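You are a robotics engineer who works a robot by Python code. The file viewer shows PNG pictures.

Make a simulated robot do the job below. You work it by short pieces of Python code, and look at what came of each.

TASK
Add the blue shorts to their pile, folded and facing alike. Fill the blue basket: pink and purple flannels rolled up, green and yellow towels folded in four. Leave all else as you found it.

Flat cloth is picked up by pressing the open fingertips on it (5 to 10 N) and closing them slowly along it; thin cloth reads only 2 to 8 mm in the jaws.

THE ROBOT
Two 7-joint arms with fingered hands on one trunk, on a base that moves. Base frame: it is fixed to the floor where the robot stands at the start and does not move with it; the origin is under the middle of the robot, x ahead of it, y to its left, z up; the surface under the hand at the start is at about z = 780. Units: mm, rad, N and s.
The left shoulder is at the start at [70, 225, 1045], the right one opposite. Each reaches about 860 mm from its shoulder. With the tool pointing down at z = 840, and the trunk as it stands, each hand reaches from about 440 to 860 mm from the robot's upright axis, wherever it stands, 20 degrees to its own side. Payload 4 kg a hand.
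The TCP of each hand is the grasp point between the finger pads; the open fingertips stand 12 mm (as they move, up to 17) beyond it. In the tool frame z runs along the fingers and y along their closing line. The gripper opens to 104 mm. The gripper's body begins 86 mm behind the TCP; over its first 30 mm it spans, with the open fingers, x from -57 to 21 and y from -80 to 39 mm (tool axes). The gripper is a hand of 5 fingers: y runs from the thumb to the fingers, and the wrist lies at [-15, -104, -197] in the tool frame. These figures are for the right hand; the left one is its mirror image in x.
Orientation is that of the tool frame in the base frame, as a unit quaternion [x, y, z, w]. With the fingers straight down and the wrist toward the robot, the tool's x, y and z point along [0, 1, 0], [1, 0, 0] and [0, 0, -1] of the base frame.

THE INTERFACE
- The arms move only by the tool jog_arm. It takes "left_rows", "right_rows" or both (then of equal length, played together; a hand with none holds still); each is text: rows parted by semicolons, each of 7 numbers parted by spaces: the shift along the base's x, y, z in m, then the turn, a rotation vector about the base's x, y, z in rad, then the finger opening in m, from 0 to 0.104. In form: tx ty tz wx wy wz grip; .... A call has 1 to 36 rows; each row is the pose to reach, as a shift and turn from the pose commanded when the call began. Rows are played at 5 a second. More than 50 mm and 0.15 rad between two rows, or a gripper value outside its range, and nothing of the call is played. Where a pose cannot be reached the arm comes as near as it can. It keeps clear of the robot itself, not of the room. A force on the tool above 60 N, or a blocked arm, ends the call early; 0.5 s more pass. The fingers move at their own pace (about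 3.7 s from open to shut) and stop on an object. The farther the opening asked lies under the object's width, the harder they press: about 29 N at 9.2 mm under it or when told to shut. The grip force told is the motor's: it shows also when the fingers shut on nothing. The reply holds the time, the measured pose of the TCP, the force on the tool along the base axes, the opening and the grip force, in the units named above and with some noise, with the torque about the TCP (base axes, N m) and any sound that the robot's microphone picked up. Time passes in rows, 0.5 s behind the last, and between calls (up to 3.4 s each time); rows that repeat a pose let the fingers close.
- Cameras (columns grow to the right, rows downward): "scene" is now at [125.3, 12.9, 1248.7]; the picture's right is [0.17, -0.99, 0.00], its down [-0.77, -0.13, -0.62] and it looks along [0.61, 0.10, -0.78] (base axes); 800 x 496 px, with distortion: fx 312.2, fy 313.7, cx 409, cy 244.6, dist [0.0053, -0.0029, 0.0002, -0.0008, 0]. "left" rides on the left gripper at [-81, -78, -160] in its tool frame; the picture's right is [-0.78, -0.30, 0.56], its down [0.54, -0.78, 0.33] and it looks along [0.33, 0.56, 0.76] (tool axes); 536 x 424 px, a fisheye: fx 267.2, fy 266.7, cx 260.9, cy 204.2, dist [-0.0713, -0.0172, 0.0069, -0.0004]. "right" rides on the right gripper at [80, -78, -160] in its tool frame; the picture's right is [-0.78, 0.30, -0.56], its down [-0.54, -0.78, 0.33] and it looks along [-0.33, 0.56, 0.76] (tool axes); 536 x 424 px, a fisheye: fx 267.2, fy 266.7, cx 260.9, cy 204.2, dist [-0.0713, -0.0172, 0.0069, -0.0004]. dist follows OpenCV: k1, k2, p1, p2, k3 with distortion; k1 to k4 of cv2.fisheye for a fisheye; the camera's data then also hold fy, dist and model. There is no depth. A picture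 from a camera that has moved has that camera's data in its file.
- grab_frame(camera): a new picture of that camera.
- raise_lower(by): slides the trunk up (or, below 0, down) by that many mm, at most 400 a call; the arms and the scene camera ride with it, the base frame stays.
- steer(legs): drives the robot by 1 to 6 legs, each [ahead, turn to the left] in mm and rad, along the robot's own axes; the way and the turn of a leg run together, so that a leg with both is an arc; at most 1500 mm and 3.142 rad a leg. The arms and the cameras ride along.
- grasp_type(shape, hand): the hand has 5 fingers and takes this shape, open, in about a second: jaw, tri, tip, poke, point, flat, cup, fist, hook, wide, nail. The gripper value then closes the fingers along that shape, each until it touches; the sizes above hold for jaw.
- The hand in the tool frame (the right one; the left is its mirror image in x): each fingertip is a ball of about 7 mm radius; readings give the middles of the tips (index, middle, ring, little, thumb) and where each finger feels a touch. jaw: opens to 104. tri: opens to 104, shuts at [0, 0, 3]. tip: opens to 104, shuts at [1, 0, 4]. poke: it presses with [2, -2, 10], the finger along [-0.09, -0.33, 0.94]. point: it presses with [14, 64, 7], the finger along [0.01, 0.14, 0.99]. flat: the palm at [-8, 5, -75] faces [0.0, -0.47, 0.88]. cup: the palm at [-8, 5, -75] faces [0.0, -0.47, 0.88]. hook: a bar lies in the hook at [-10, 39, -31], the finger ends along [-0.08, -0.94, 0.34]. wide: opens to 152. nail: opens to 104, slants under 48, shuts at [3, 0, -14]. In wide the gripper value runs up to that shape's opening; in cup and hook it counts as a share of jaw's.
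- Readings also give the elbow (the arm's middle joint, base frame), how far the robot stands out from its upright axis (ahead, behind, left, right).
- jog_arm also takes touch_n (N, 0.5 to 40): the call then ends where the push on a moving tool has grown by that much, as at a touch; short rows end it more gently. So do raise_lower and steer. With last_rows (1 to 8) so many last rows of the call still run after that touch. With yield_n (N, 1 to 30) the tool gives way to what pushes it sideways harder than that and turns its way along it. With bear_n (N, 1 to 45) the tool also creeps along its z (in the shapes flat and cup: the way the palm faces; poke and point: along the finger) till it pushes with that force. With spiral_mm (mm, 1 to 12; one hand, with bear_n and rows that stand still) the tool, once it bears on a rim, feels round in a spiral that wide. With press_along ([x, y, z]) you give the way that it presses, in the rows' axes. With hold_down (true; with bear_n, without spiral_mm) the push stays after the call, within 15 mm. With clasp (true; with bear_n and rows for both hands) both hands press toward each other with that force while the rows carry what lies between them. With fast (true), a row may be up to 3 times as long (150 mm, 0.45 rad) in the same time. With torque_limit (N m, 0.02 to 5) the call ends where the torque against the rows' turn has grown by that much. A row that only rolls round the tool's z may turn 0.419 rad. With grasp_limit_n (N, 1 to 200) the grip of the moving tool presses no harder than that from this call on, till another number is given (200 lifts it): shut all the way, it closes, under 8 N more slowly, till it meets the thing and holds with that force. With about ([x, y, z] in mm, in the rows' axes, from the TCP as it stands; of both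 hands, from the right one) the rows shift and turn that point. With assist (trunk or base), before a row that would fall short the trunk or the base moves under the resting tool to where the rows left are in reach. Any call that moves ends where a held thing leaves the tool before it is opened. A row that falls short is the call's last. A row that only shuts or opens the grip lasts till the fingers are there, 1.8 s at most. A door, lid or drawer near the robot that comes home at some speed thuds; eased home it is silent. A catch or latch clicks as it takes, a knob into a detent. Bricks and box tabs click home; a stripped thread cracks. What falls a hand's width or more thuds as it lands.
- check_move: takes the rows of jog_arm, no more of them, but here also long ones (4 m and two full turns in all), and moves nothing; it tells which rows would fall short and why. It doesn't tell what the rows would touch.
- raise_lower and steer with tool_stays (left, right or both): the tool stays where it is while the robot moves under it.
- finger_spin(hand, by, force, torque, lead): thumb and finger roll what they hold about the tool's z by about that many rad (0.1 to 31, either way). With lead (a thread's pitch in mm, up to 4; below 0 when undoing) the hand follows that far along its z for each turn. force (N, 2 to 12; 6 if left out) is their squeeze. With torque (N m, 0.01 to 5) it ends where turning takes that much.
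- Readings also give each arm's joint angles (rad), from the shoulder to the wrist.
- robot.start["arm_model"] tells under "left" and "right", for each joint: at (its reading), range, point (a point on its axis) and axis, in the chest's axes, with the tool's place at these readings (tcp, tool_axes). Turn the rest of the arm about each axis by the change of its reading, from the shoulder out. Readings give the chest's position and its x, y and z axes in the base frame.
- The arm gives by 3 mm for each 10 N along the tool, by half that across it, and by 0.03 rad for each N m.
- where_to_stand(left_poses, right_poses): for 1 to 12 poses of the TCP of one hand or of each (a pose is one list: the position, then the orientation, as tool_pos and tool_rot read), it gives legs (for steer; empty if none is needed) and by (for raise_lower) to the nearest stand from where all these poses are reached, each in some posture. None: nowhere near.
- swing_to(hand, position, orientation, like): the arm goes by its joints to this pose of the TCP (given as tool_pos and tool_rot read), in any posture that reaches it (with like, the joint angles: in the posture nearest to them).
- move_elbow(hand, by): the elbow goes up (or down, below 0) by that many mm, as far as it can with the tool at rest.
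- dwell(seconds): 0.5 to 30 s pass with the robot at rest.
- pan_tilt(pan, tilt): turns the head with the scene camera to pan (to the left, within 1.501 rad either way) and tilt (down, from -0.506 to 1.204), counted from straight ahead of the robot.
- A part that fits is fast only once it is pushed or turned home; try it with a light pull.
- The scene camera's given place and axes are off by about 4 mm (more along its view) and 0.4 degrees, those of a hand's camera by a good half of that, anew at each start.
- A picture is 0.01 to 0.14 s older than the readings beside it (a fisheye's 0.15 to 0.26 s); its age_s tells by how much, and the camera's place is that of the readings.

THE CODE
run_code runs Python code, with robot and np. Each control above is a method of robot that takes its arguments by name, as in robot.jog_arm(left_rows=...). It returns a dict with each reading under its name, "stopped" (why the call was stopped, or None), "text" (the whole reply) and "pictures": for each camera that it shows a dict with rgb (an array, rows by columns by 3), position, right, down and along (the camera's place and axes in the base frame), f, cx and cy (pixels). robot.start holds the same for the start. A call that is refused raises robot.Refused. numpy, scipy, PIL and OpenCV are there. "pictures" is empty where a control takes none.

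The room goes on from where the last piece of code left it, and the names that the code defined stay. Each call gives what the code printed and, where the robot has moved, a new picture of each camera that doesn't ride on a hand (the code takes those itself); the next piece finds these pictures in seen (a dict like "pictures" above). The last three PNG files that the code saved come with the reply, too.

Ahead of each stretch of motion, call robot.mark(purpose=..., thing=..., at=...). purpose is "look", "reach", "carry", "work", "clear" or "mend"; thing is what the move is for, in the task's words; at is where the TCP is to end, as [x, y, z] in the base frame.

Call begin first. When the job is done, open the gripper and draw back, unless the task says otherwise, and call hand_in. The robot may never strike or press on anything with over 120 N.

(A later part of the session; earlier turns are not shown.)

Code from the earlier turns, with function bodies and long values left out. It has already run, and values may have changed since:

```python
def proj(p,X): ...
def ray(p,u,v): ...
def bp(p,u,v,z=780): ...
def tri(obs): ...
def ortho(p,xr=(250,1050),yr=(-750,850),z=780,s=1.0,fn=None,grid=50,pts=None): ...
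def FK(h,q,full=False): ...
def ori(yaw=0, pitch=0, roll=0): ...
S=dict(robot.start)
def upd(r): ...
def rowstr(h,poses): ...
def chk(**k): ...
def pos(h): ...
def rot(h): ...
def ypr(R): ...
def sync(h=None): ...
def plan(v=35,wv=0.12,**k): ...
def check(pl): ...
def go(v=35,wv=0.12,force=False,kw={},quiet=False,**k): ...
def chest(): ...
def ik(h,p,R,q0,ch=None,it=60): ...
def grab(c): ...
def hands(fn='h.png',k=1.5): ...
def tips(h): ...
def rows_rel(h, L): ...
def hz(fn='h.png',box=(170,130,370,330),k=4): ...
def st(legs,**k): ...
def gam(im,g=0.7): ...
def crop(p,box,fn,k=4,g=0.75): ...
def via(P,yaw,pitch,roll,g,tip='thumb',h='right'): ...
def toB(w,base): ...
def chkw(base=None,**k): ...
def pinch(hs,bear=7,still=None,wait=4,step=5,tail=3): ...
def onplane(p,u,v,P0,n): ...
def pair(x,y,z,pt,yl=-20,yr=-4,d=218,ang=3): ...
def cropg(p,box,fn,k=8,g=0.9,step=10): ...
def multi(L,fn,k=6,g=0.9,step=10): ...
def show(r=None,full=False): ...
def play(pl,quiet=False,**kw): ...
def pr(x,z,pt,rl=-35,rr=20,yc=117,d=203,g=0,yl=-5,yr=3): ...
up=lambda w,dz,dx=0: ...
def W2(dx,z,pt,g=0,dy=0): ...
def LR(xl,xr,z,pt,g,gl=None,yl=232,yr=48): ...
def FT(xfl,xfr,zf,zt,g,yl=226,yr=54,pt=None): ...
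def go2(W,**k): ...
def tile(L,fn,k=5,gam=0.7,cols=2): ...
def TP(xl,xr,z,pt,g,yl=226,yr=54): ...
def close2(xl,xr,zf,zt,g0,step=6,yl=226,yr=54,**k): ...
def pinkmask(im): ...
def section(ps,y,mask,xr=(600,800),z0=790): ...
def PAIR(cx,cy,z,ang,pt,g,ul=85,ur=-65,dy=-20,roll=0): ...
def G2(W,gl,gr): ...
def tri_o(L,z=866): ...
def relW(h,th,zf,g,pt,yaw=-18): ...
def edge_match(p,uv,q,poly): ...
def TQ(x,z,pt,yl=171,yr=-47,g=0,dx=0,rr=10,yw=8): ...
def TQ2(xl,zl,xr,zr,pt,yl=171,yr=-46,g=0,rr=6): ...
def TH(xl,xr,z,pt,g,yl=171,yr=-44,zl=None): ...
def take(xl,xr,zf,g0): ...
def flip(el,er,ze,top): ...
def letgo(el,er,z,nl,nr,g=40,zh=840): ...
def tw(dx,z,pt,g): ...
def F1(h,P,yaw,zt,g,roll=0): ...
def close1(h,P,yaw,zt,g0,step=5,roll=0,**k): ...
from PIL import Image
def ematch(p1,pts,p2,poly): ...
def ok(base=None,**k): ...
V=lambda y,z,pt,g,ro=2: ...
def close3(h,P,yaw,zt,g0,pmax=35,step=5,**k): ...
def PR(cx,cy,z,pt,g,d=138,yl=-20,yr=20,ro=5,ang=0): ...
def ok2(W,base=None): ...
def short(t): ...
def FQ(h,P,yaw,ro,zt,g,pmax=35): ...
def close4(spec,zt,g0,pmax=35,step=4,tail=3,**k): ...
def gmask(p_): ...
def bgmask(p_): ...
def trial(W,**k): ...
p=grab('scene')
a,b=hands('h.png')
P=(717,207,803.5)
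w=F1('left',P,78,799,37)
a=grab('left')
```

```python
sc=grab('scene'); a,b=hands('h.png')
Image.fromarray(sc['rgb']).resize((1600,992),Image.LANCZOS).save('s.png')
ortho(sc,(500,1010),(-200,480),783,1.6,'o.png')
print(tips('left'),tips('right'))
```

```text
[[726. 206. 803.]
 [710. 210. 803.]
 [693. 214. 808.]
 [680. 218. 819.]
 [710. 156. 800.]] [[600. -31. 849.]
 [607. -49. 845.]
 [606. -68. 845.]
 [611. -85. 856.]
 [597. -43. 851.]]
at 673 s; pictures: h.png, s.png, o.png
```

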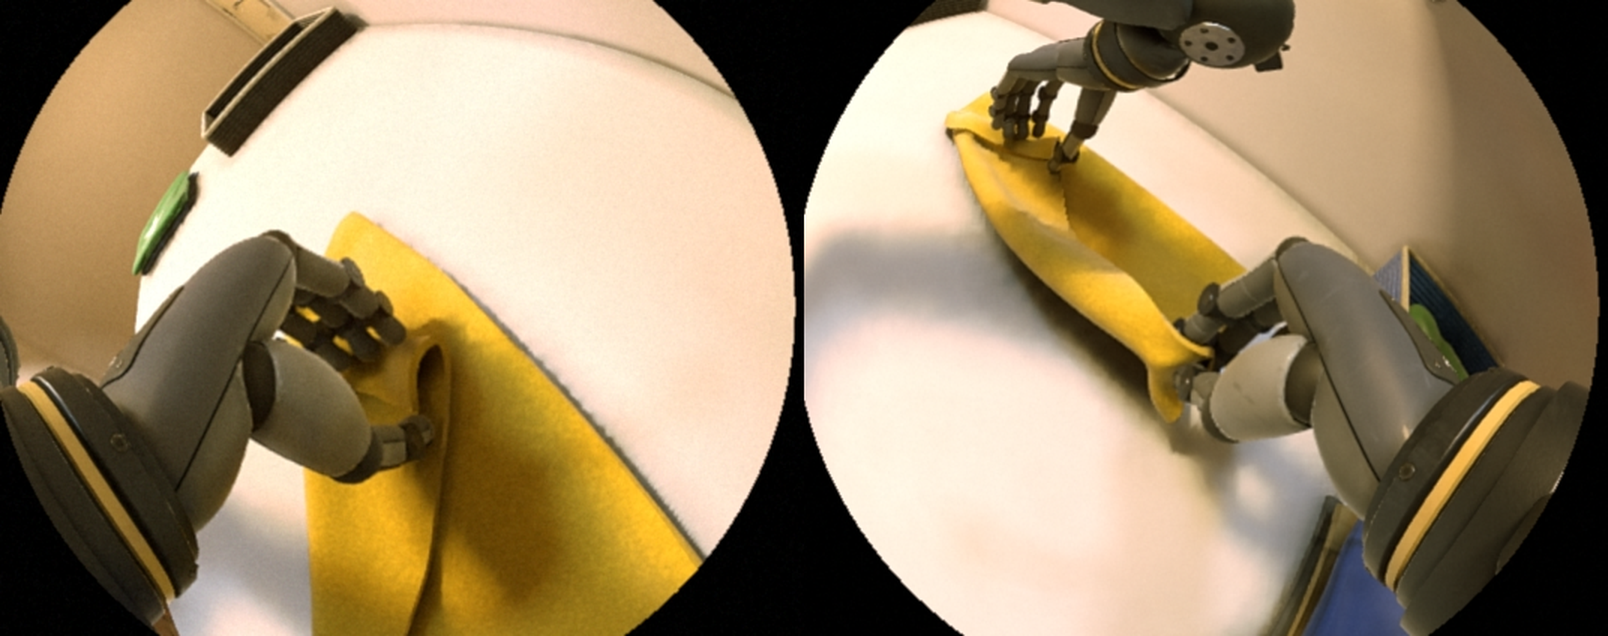

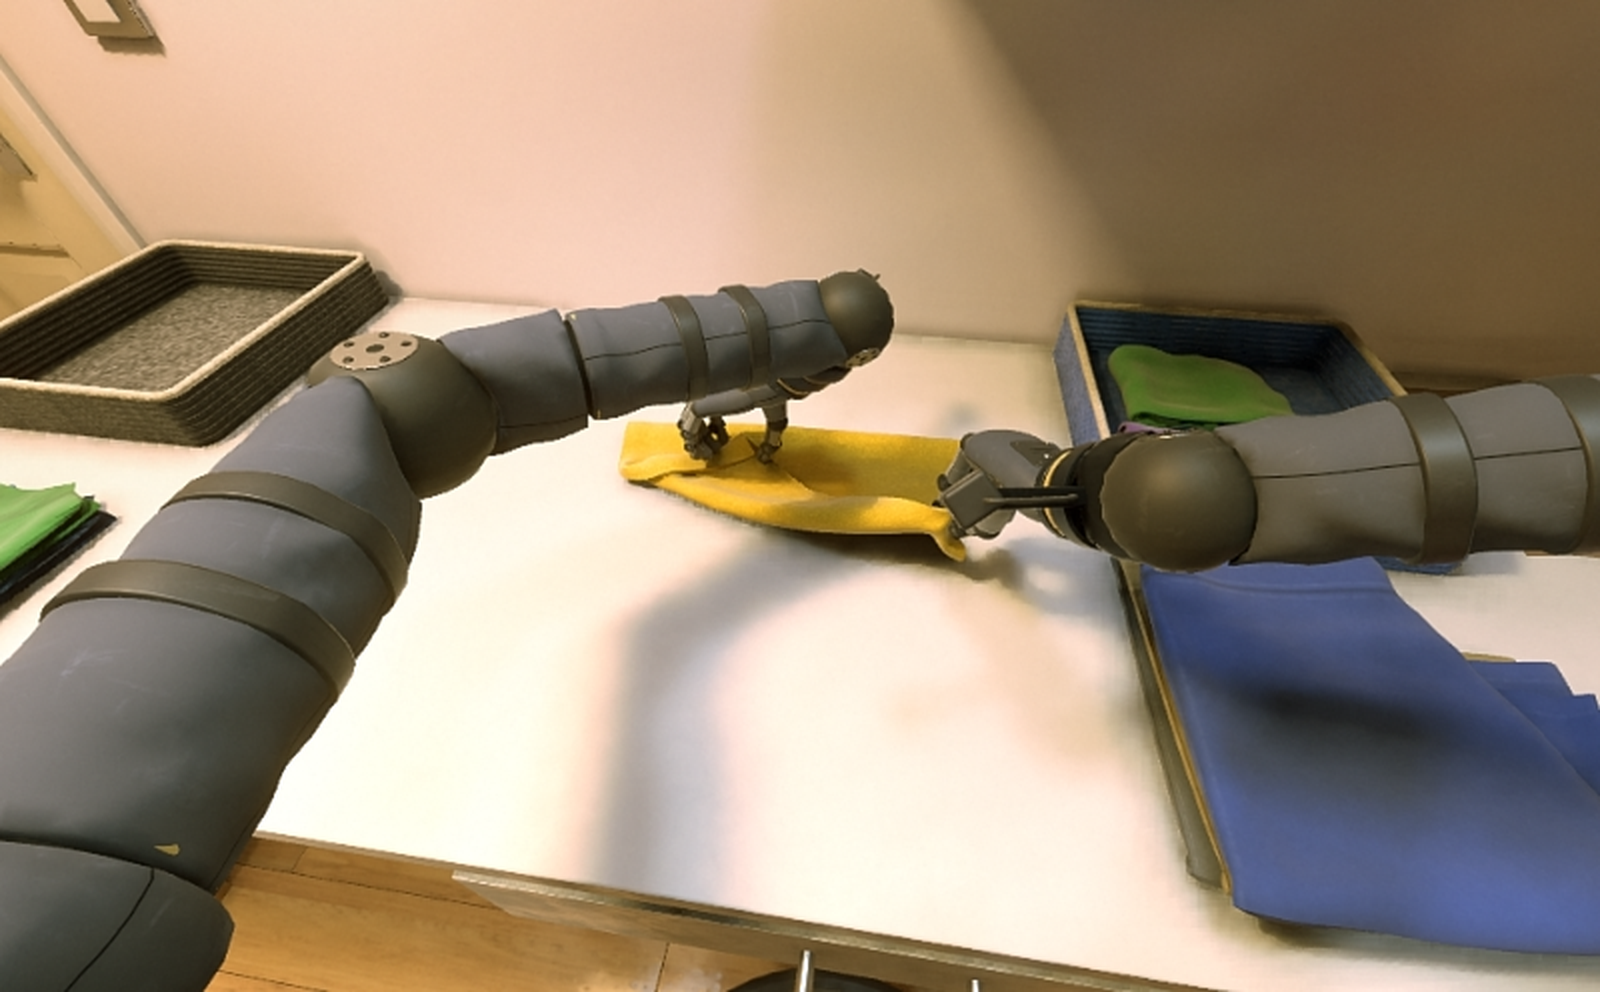

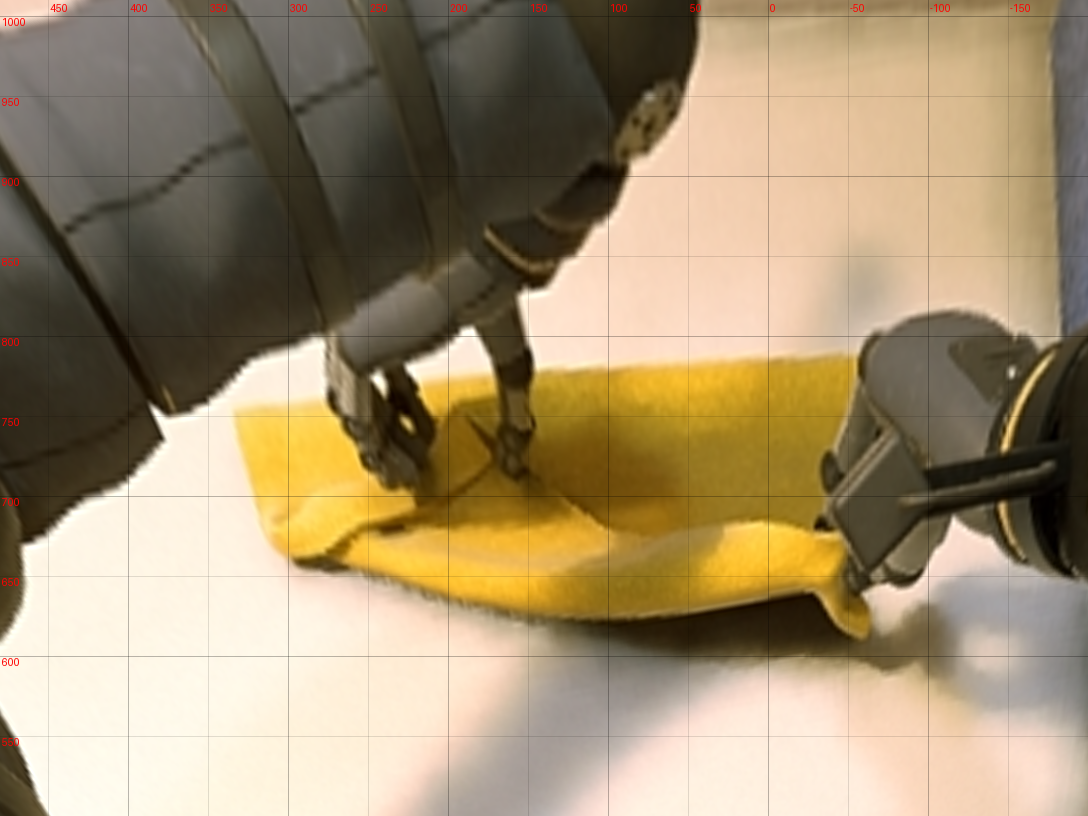

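```python
robot.mark(purpose='reach',thing='yellow towel',at=[715,197,804])
r=close3('left',(717,207,803.5),78,799,37,pmax=25)
a,b=hands('h.png')
multi([(a,(190,180,350,340)),(b,(90,50,230,170))],'c.png',5)
```

```text
left [716.8, 194.5, 804.9] ypr [78.0, 12.0, 0.0] w 2.5 gf 29.4 F [0.1, 1.2, -0.6] elb [471.0, 288.0, 1031.0] q [1.53, 0.18, -1.74, 1.17, 0.94, -1.95, 2.21]
right [594.7, -42.1, 850.1] ypr [18.0, 10.0, 10.0] w 0.0 gf 29.0 F [-0.7, -2.0, -0.3] elb [435.0, -413.0, 1143.0] q [1.99, 0.73, -2.14, 2.24, 0.71, -0.87, 1.74]
t 676.0 base [93.5, -6.2, 0.073] chest z 1047.5
at 676 s; pictures: scene, h.png, c.png
```

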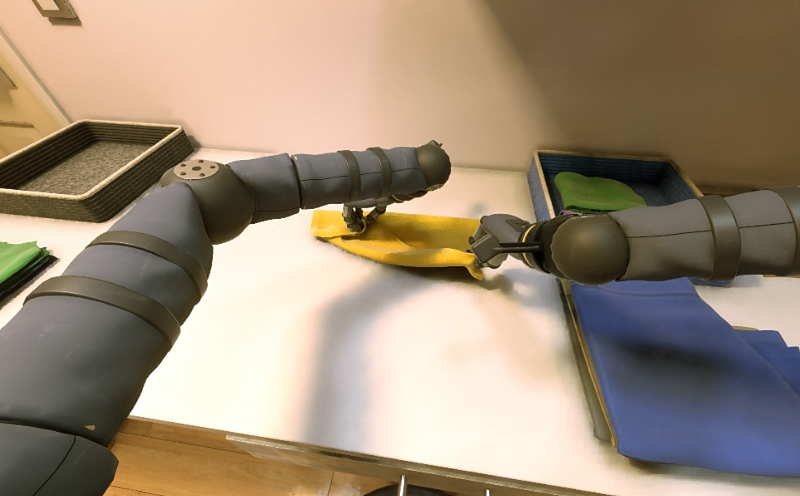

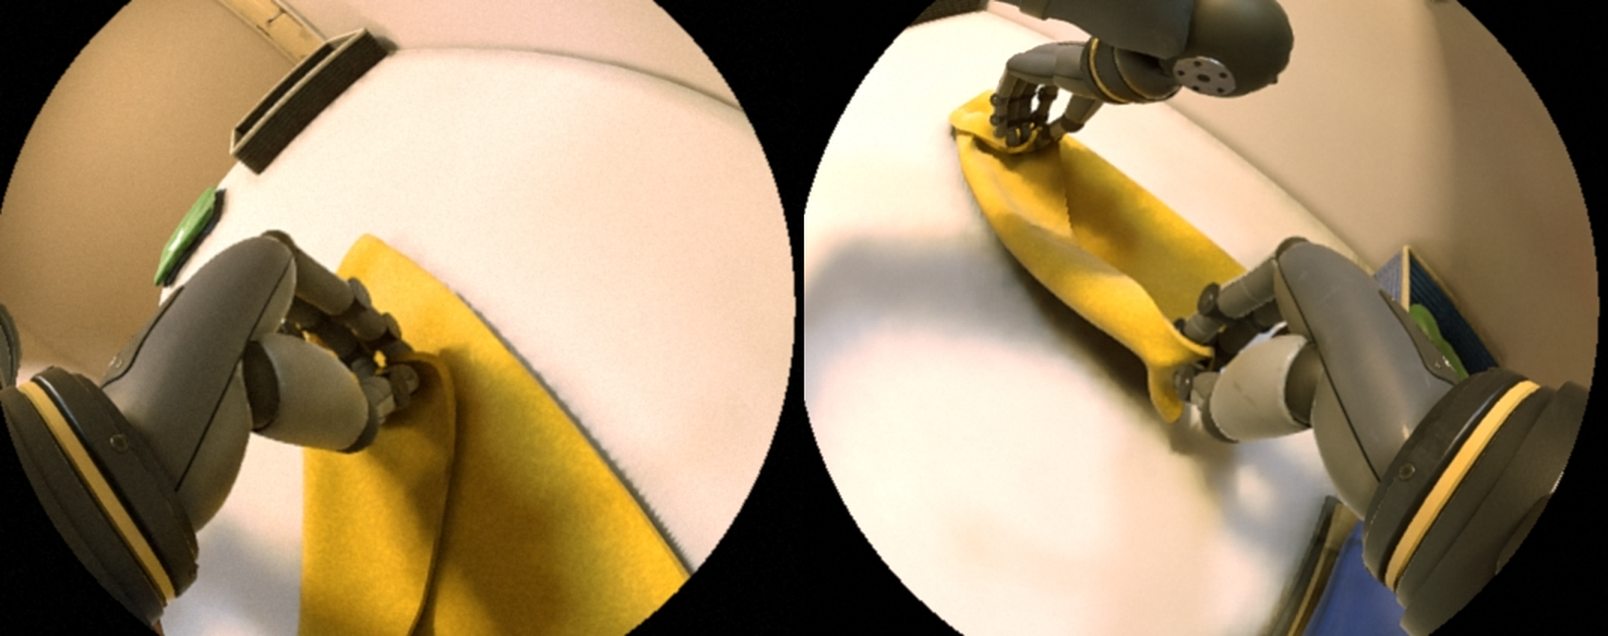

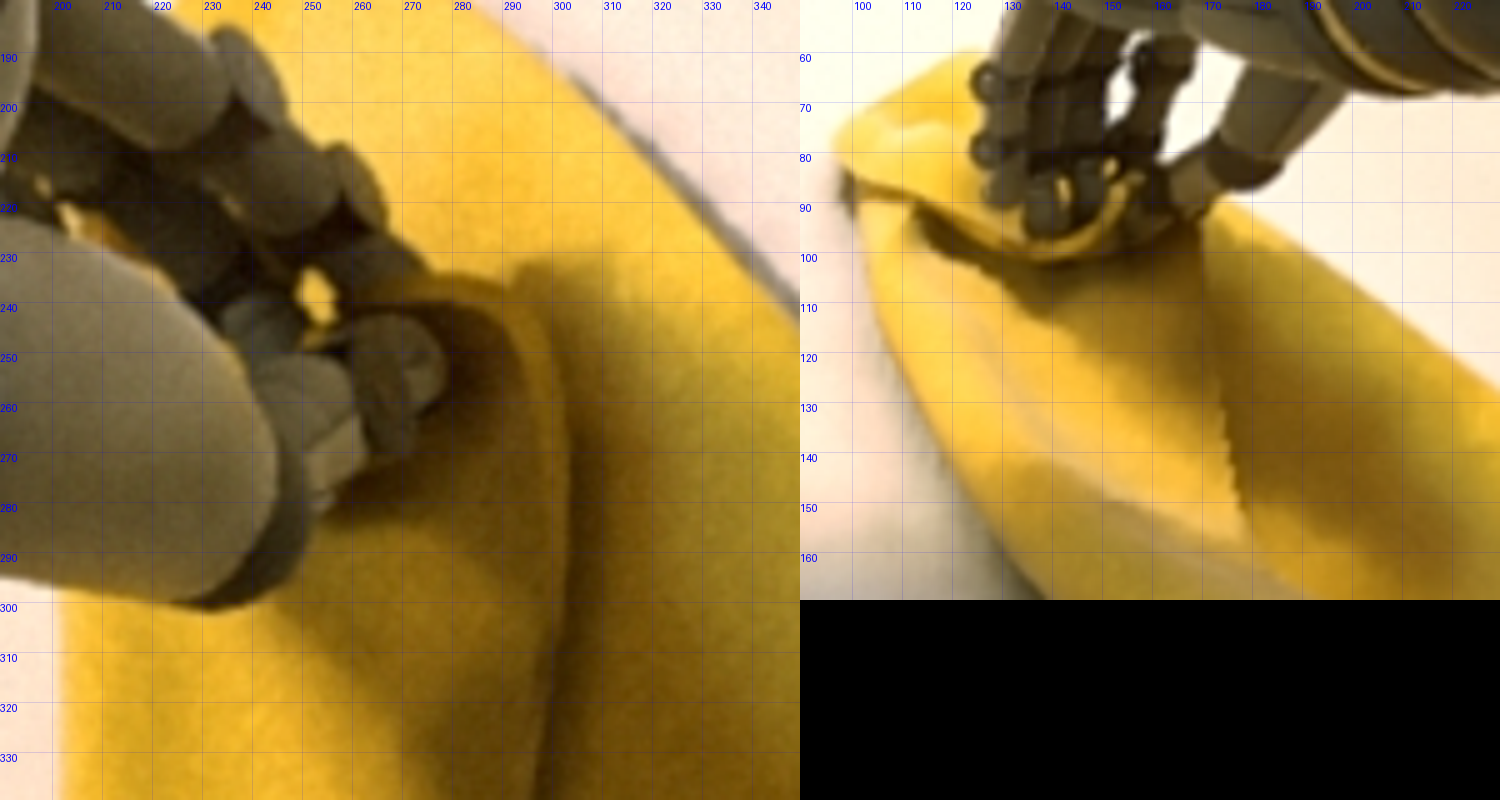

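```python
robot.mark(purpose='work',thing='yellow towel',at=[690,215,850])
r=go(v=14,wv=0.1,left=[(714,197,822,74,12,0,0),(692,212,850,52,10,0,0)])
a,b=hands('h.png')
multi([(a,(190,180,350,340)),(b,(70,20,230,180))],'c.png',5)
```

```text
left [691.0, 212.7, 849.5] ypr [52.0, 10.0, -0.0] w 0.0 gf 29.4 F [-0.5, 1.0, 0.2] elb [438.0, 374.0, 1095.0] q [1.74, 0.46, -1.87, 1.66, 0.97, -1.71, 2.04]
right [594.5, -41.9, 850.2] ypr [18.0, 10.0, 10.0] w 0.0 gf 29.0 F [-0.7, -1.3, -0.2] elb [435.0, -413.0, 1143.0] q [1.99, 0.73, -2.14, 2.24, 0.71, -0.87, 1.74]
t 677.7 base [93.5, -6.2, 0.073] chest z 1047.6
at 678 s; pictures: scene, h.png, c.png
```

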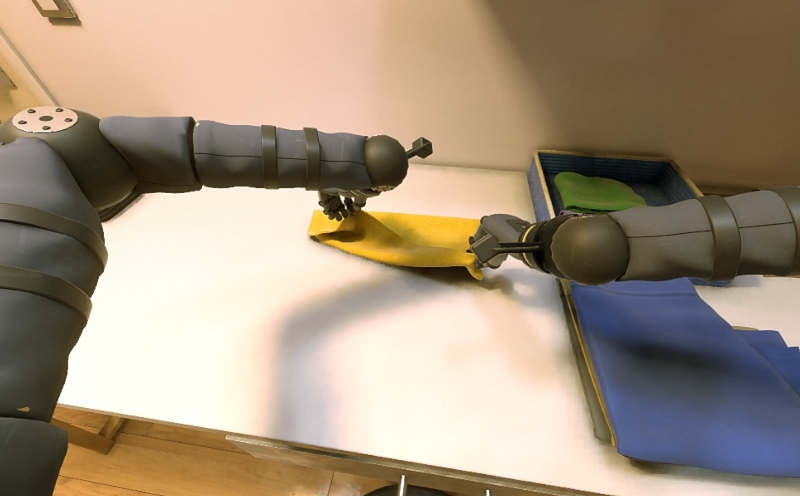

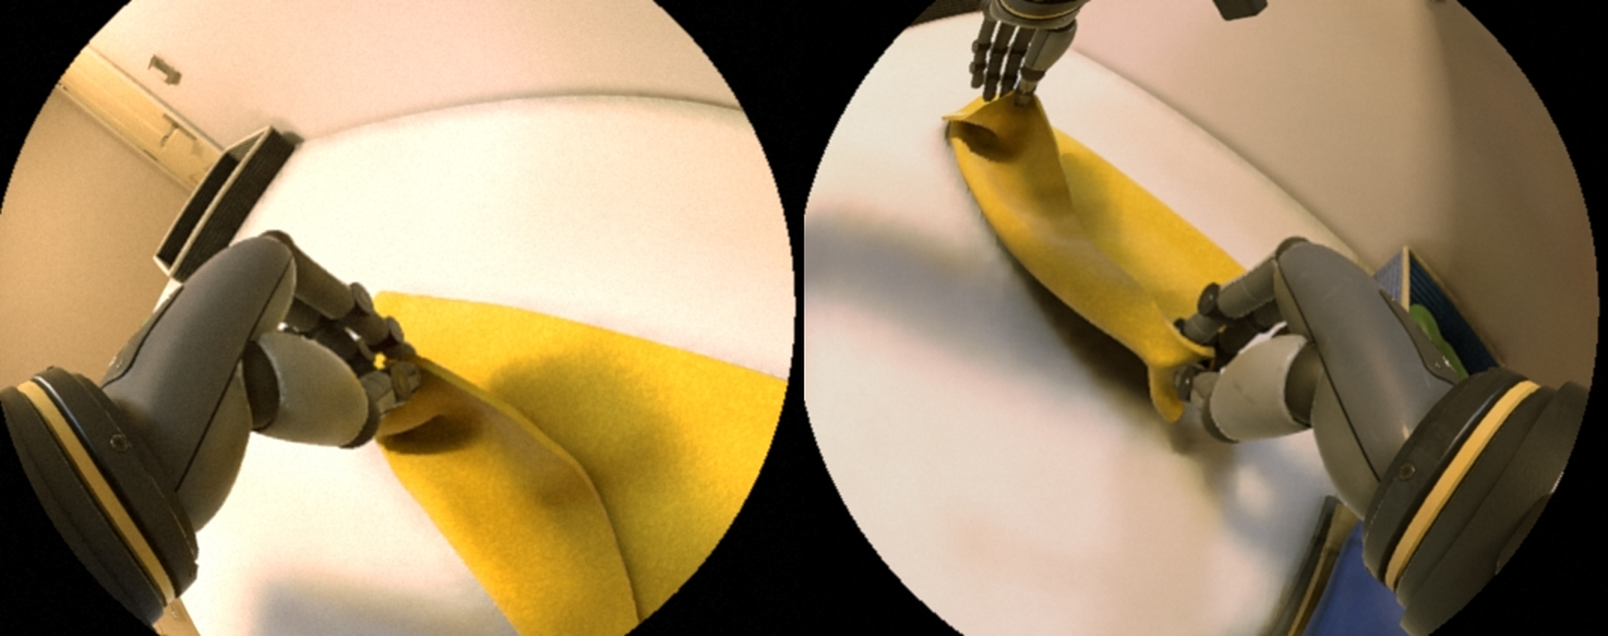

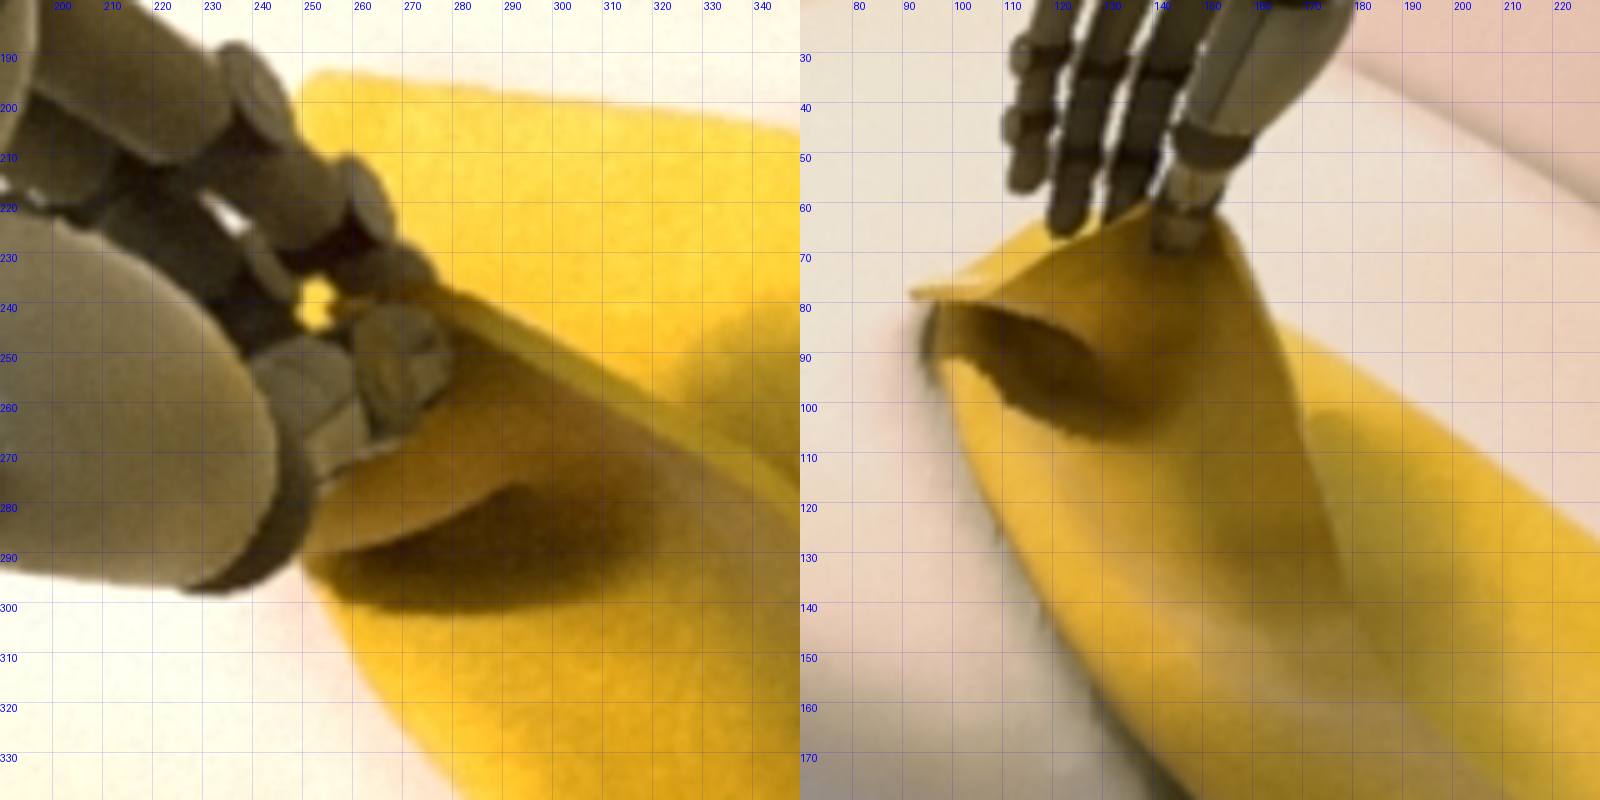

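```python
robot.mark(purpose='work',thing='yellow towel',at=[580,285,858])
r=go(v=14,wv=0.1,left=[(650,240,868,20,10,-3,0),(605,268,866,-5,10,-6,0),(582,283,858,-15,10,-8,0)])
a,b=hands('h.png'); sc=grab('scene')
ortho(sc,(480,900),(-150,450),783,2,'o.png')
```

```text
left [583.3, 282.9, 858.7] ypr [-15.0, 10.0, -8.0] w 0.0 gf 29.2 F [-0.7, 1.2, 0.8] elb [217.0, 546.0, 1070.0] q [1.89, 1.33, -1.99, 2.14, 1.2, -0.67, 0.7]
right [594.6, -41.9, 850.1] ypr [18.0, 10.0, 10.0] w 0.0 gf 29.6 F [0.1, -0.4, -0.6] elb [435.0, -413.0, 1143.0] q [1.99, 0.73, -2.14, 2.24, 0.71, -0.87, 1.74]
t 681.0 base [93.5, -6.2, 0.073] chest z 1047.4
at 682 s; pictures: scene, h.png, o.png
```

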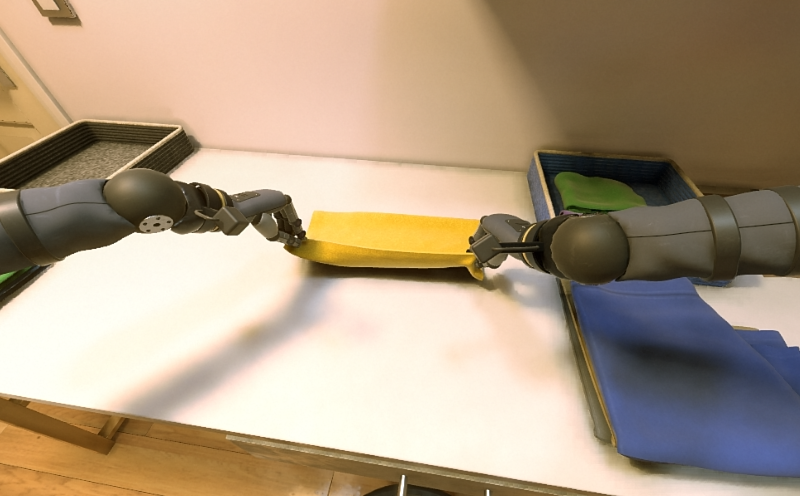

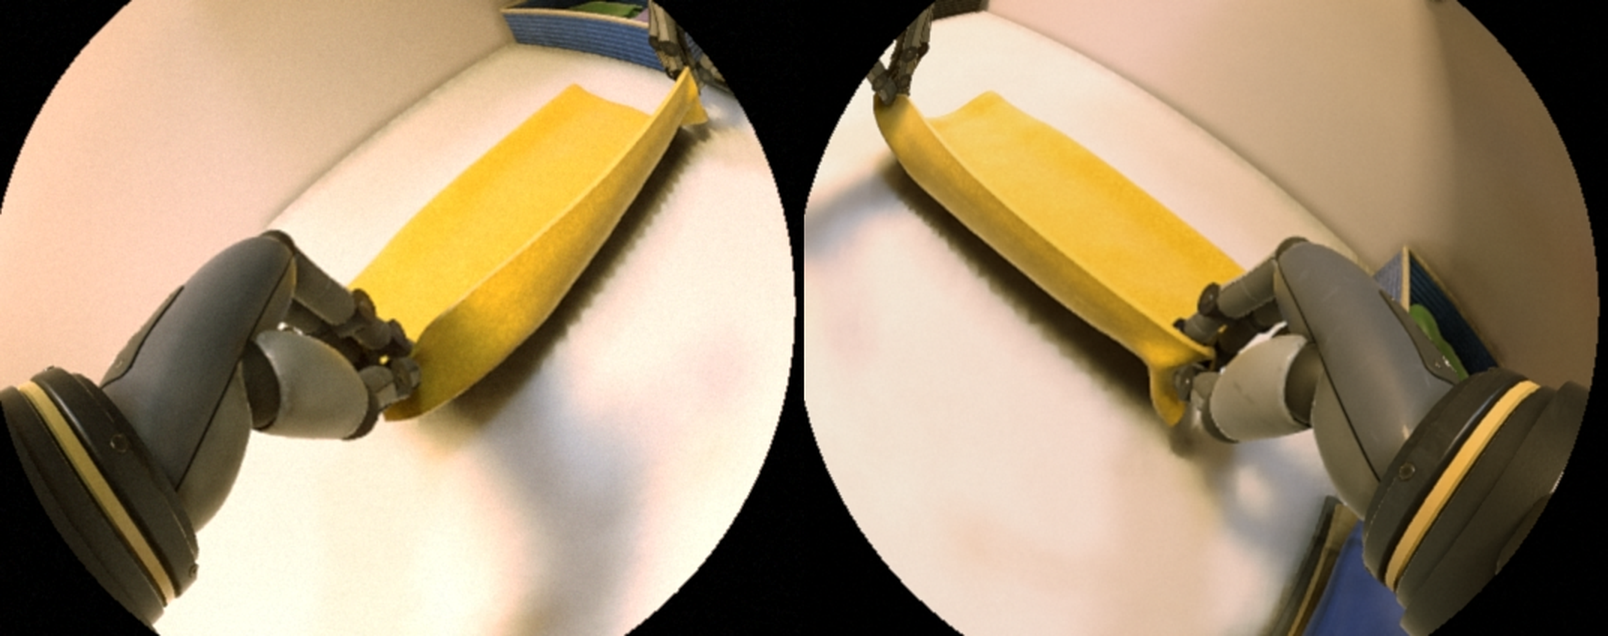

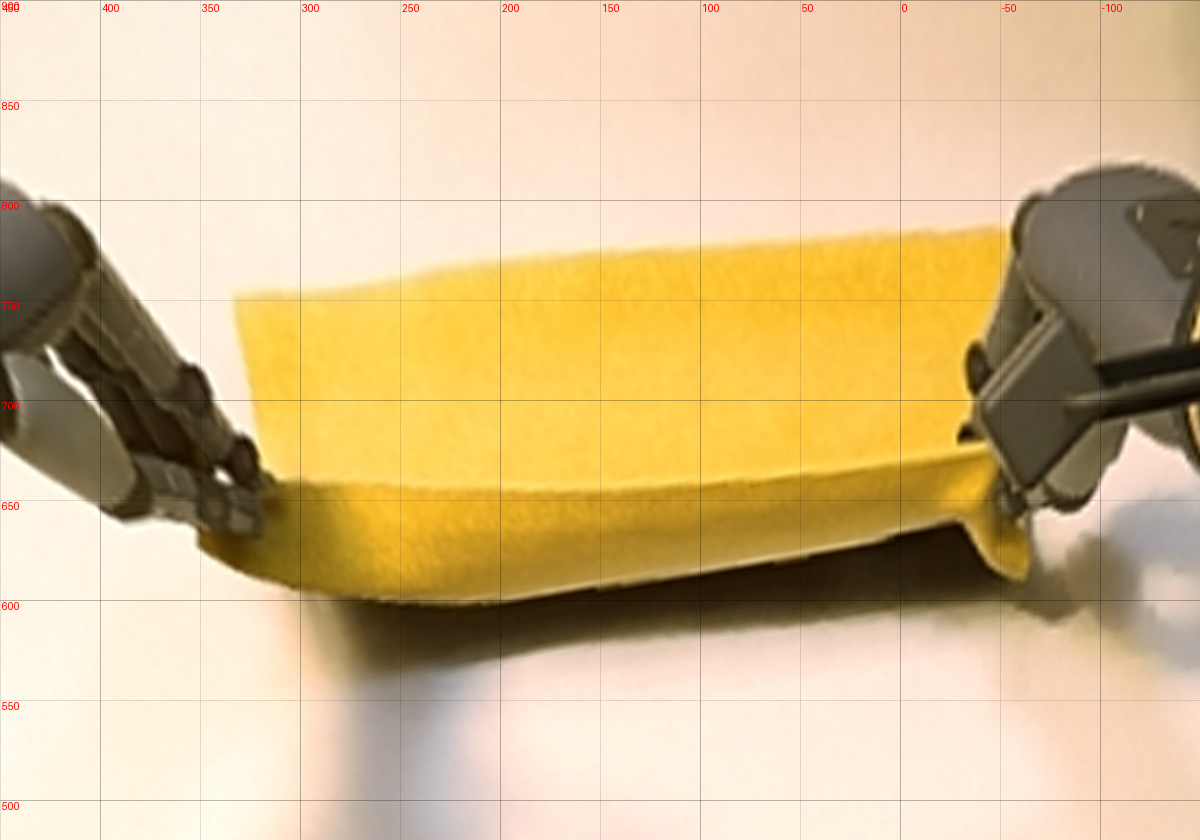

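```python
multi([(a,(400,10,510,120)),(b,(190,200,300,310))],'c.png',7)
multi([(a,(200,180,340,300)),(b,(20,20,160,140))],'c2.png',6)
multi([(sc,(280,200,360,280)),(sc,(430,205,510,290))],'c3.png',9)
```

```text
at 682 s; pictures: c.png, c2.png, c3.png
```

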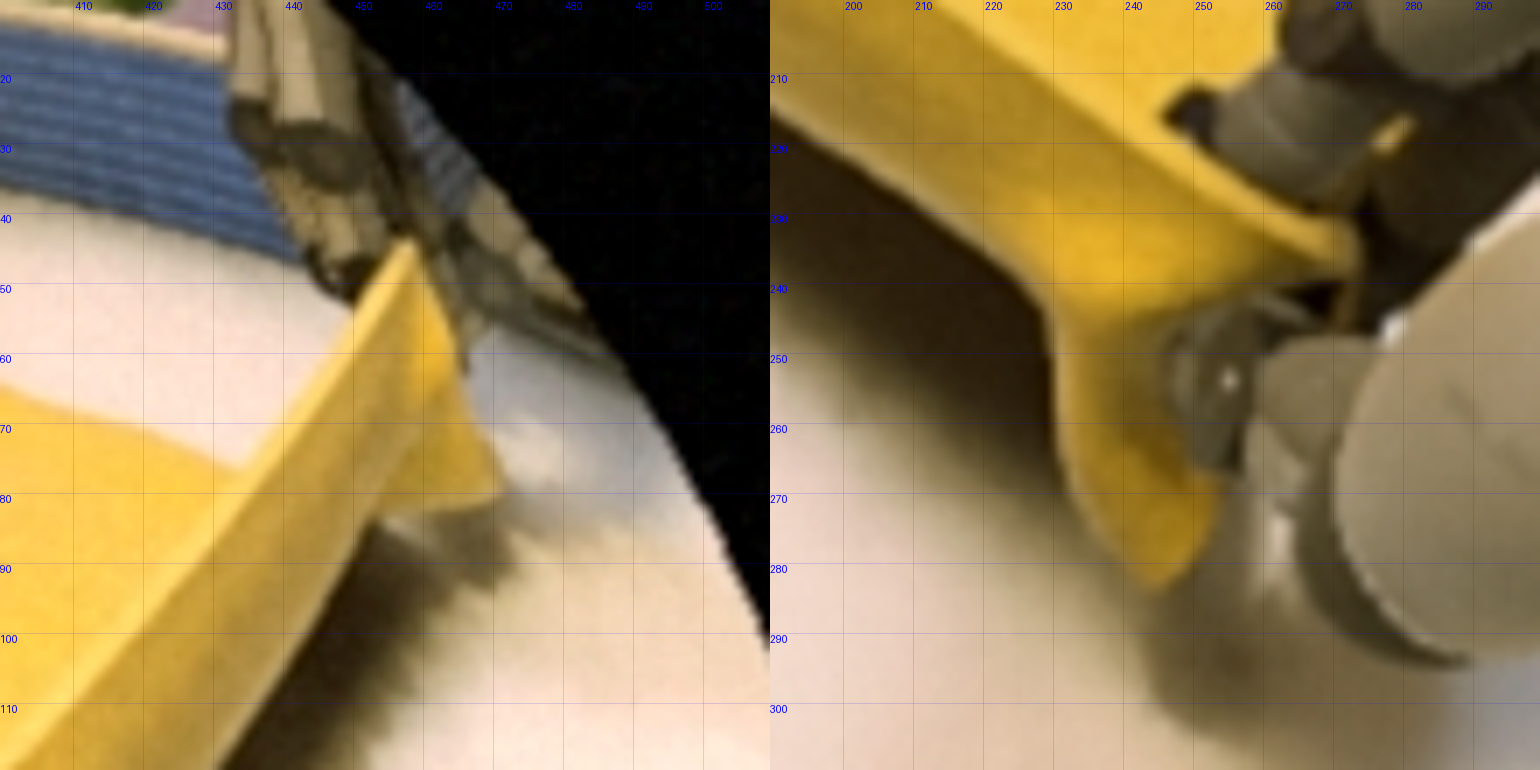

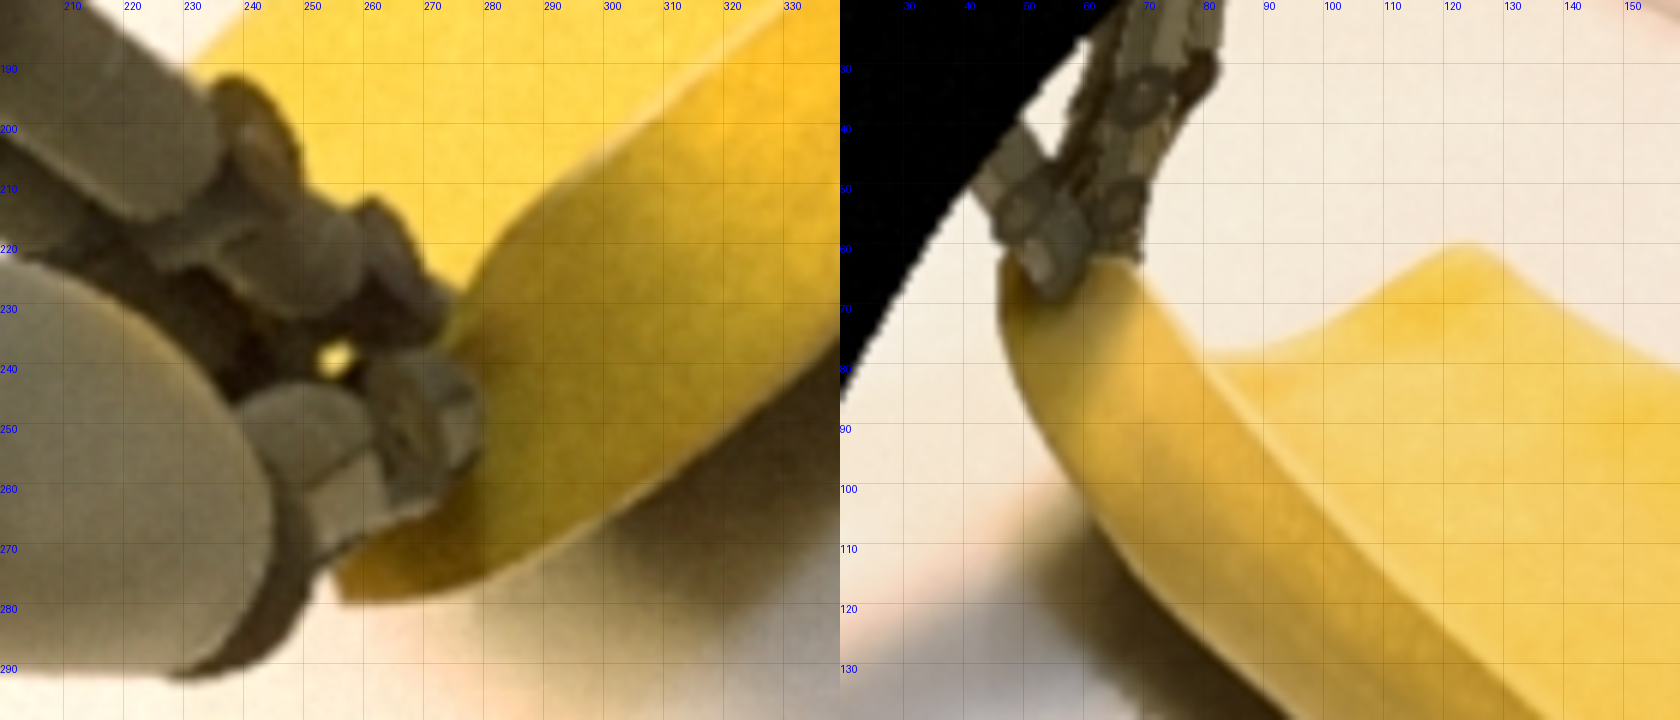

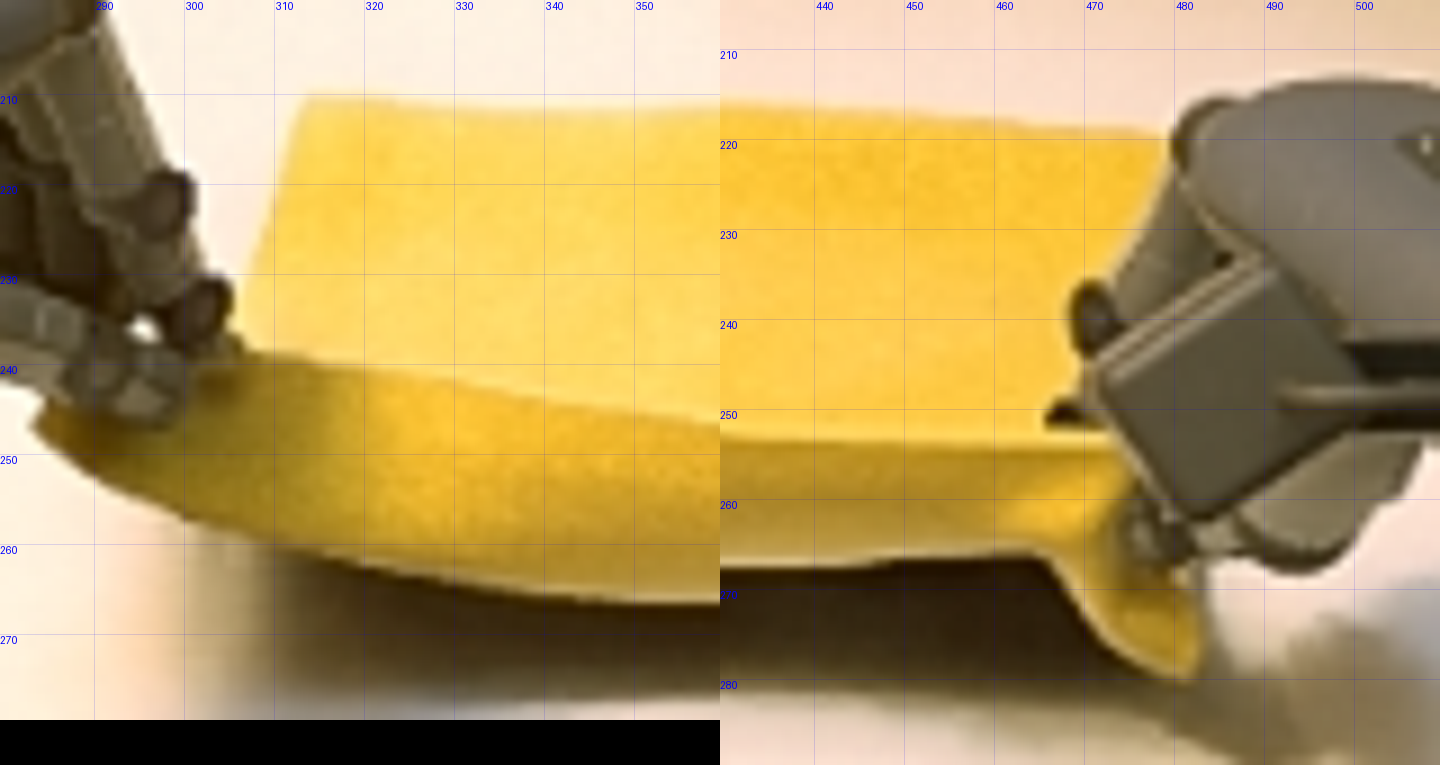

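```python
multi([(a,(220,30,480,290))],'c.png',5)
multi([(b,(30,40,310,290))],'c2.png',5)
multi([(sc,(275,200,505,290))],'c3.png',7)
```

```text
at 682 s; pictures: c.png, c2.png, c3.png
```

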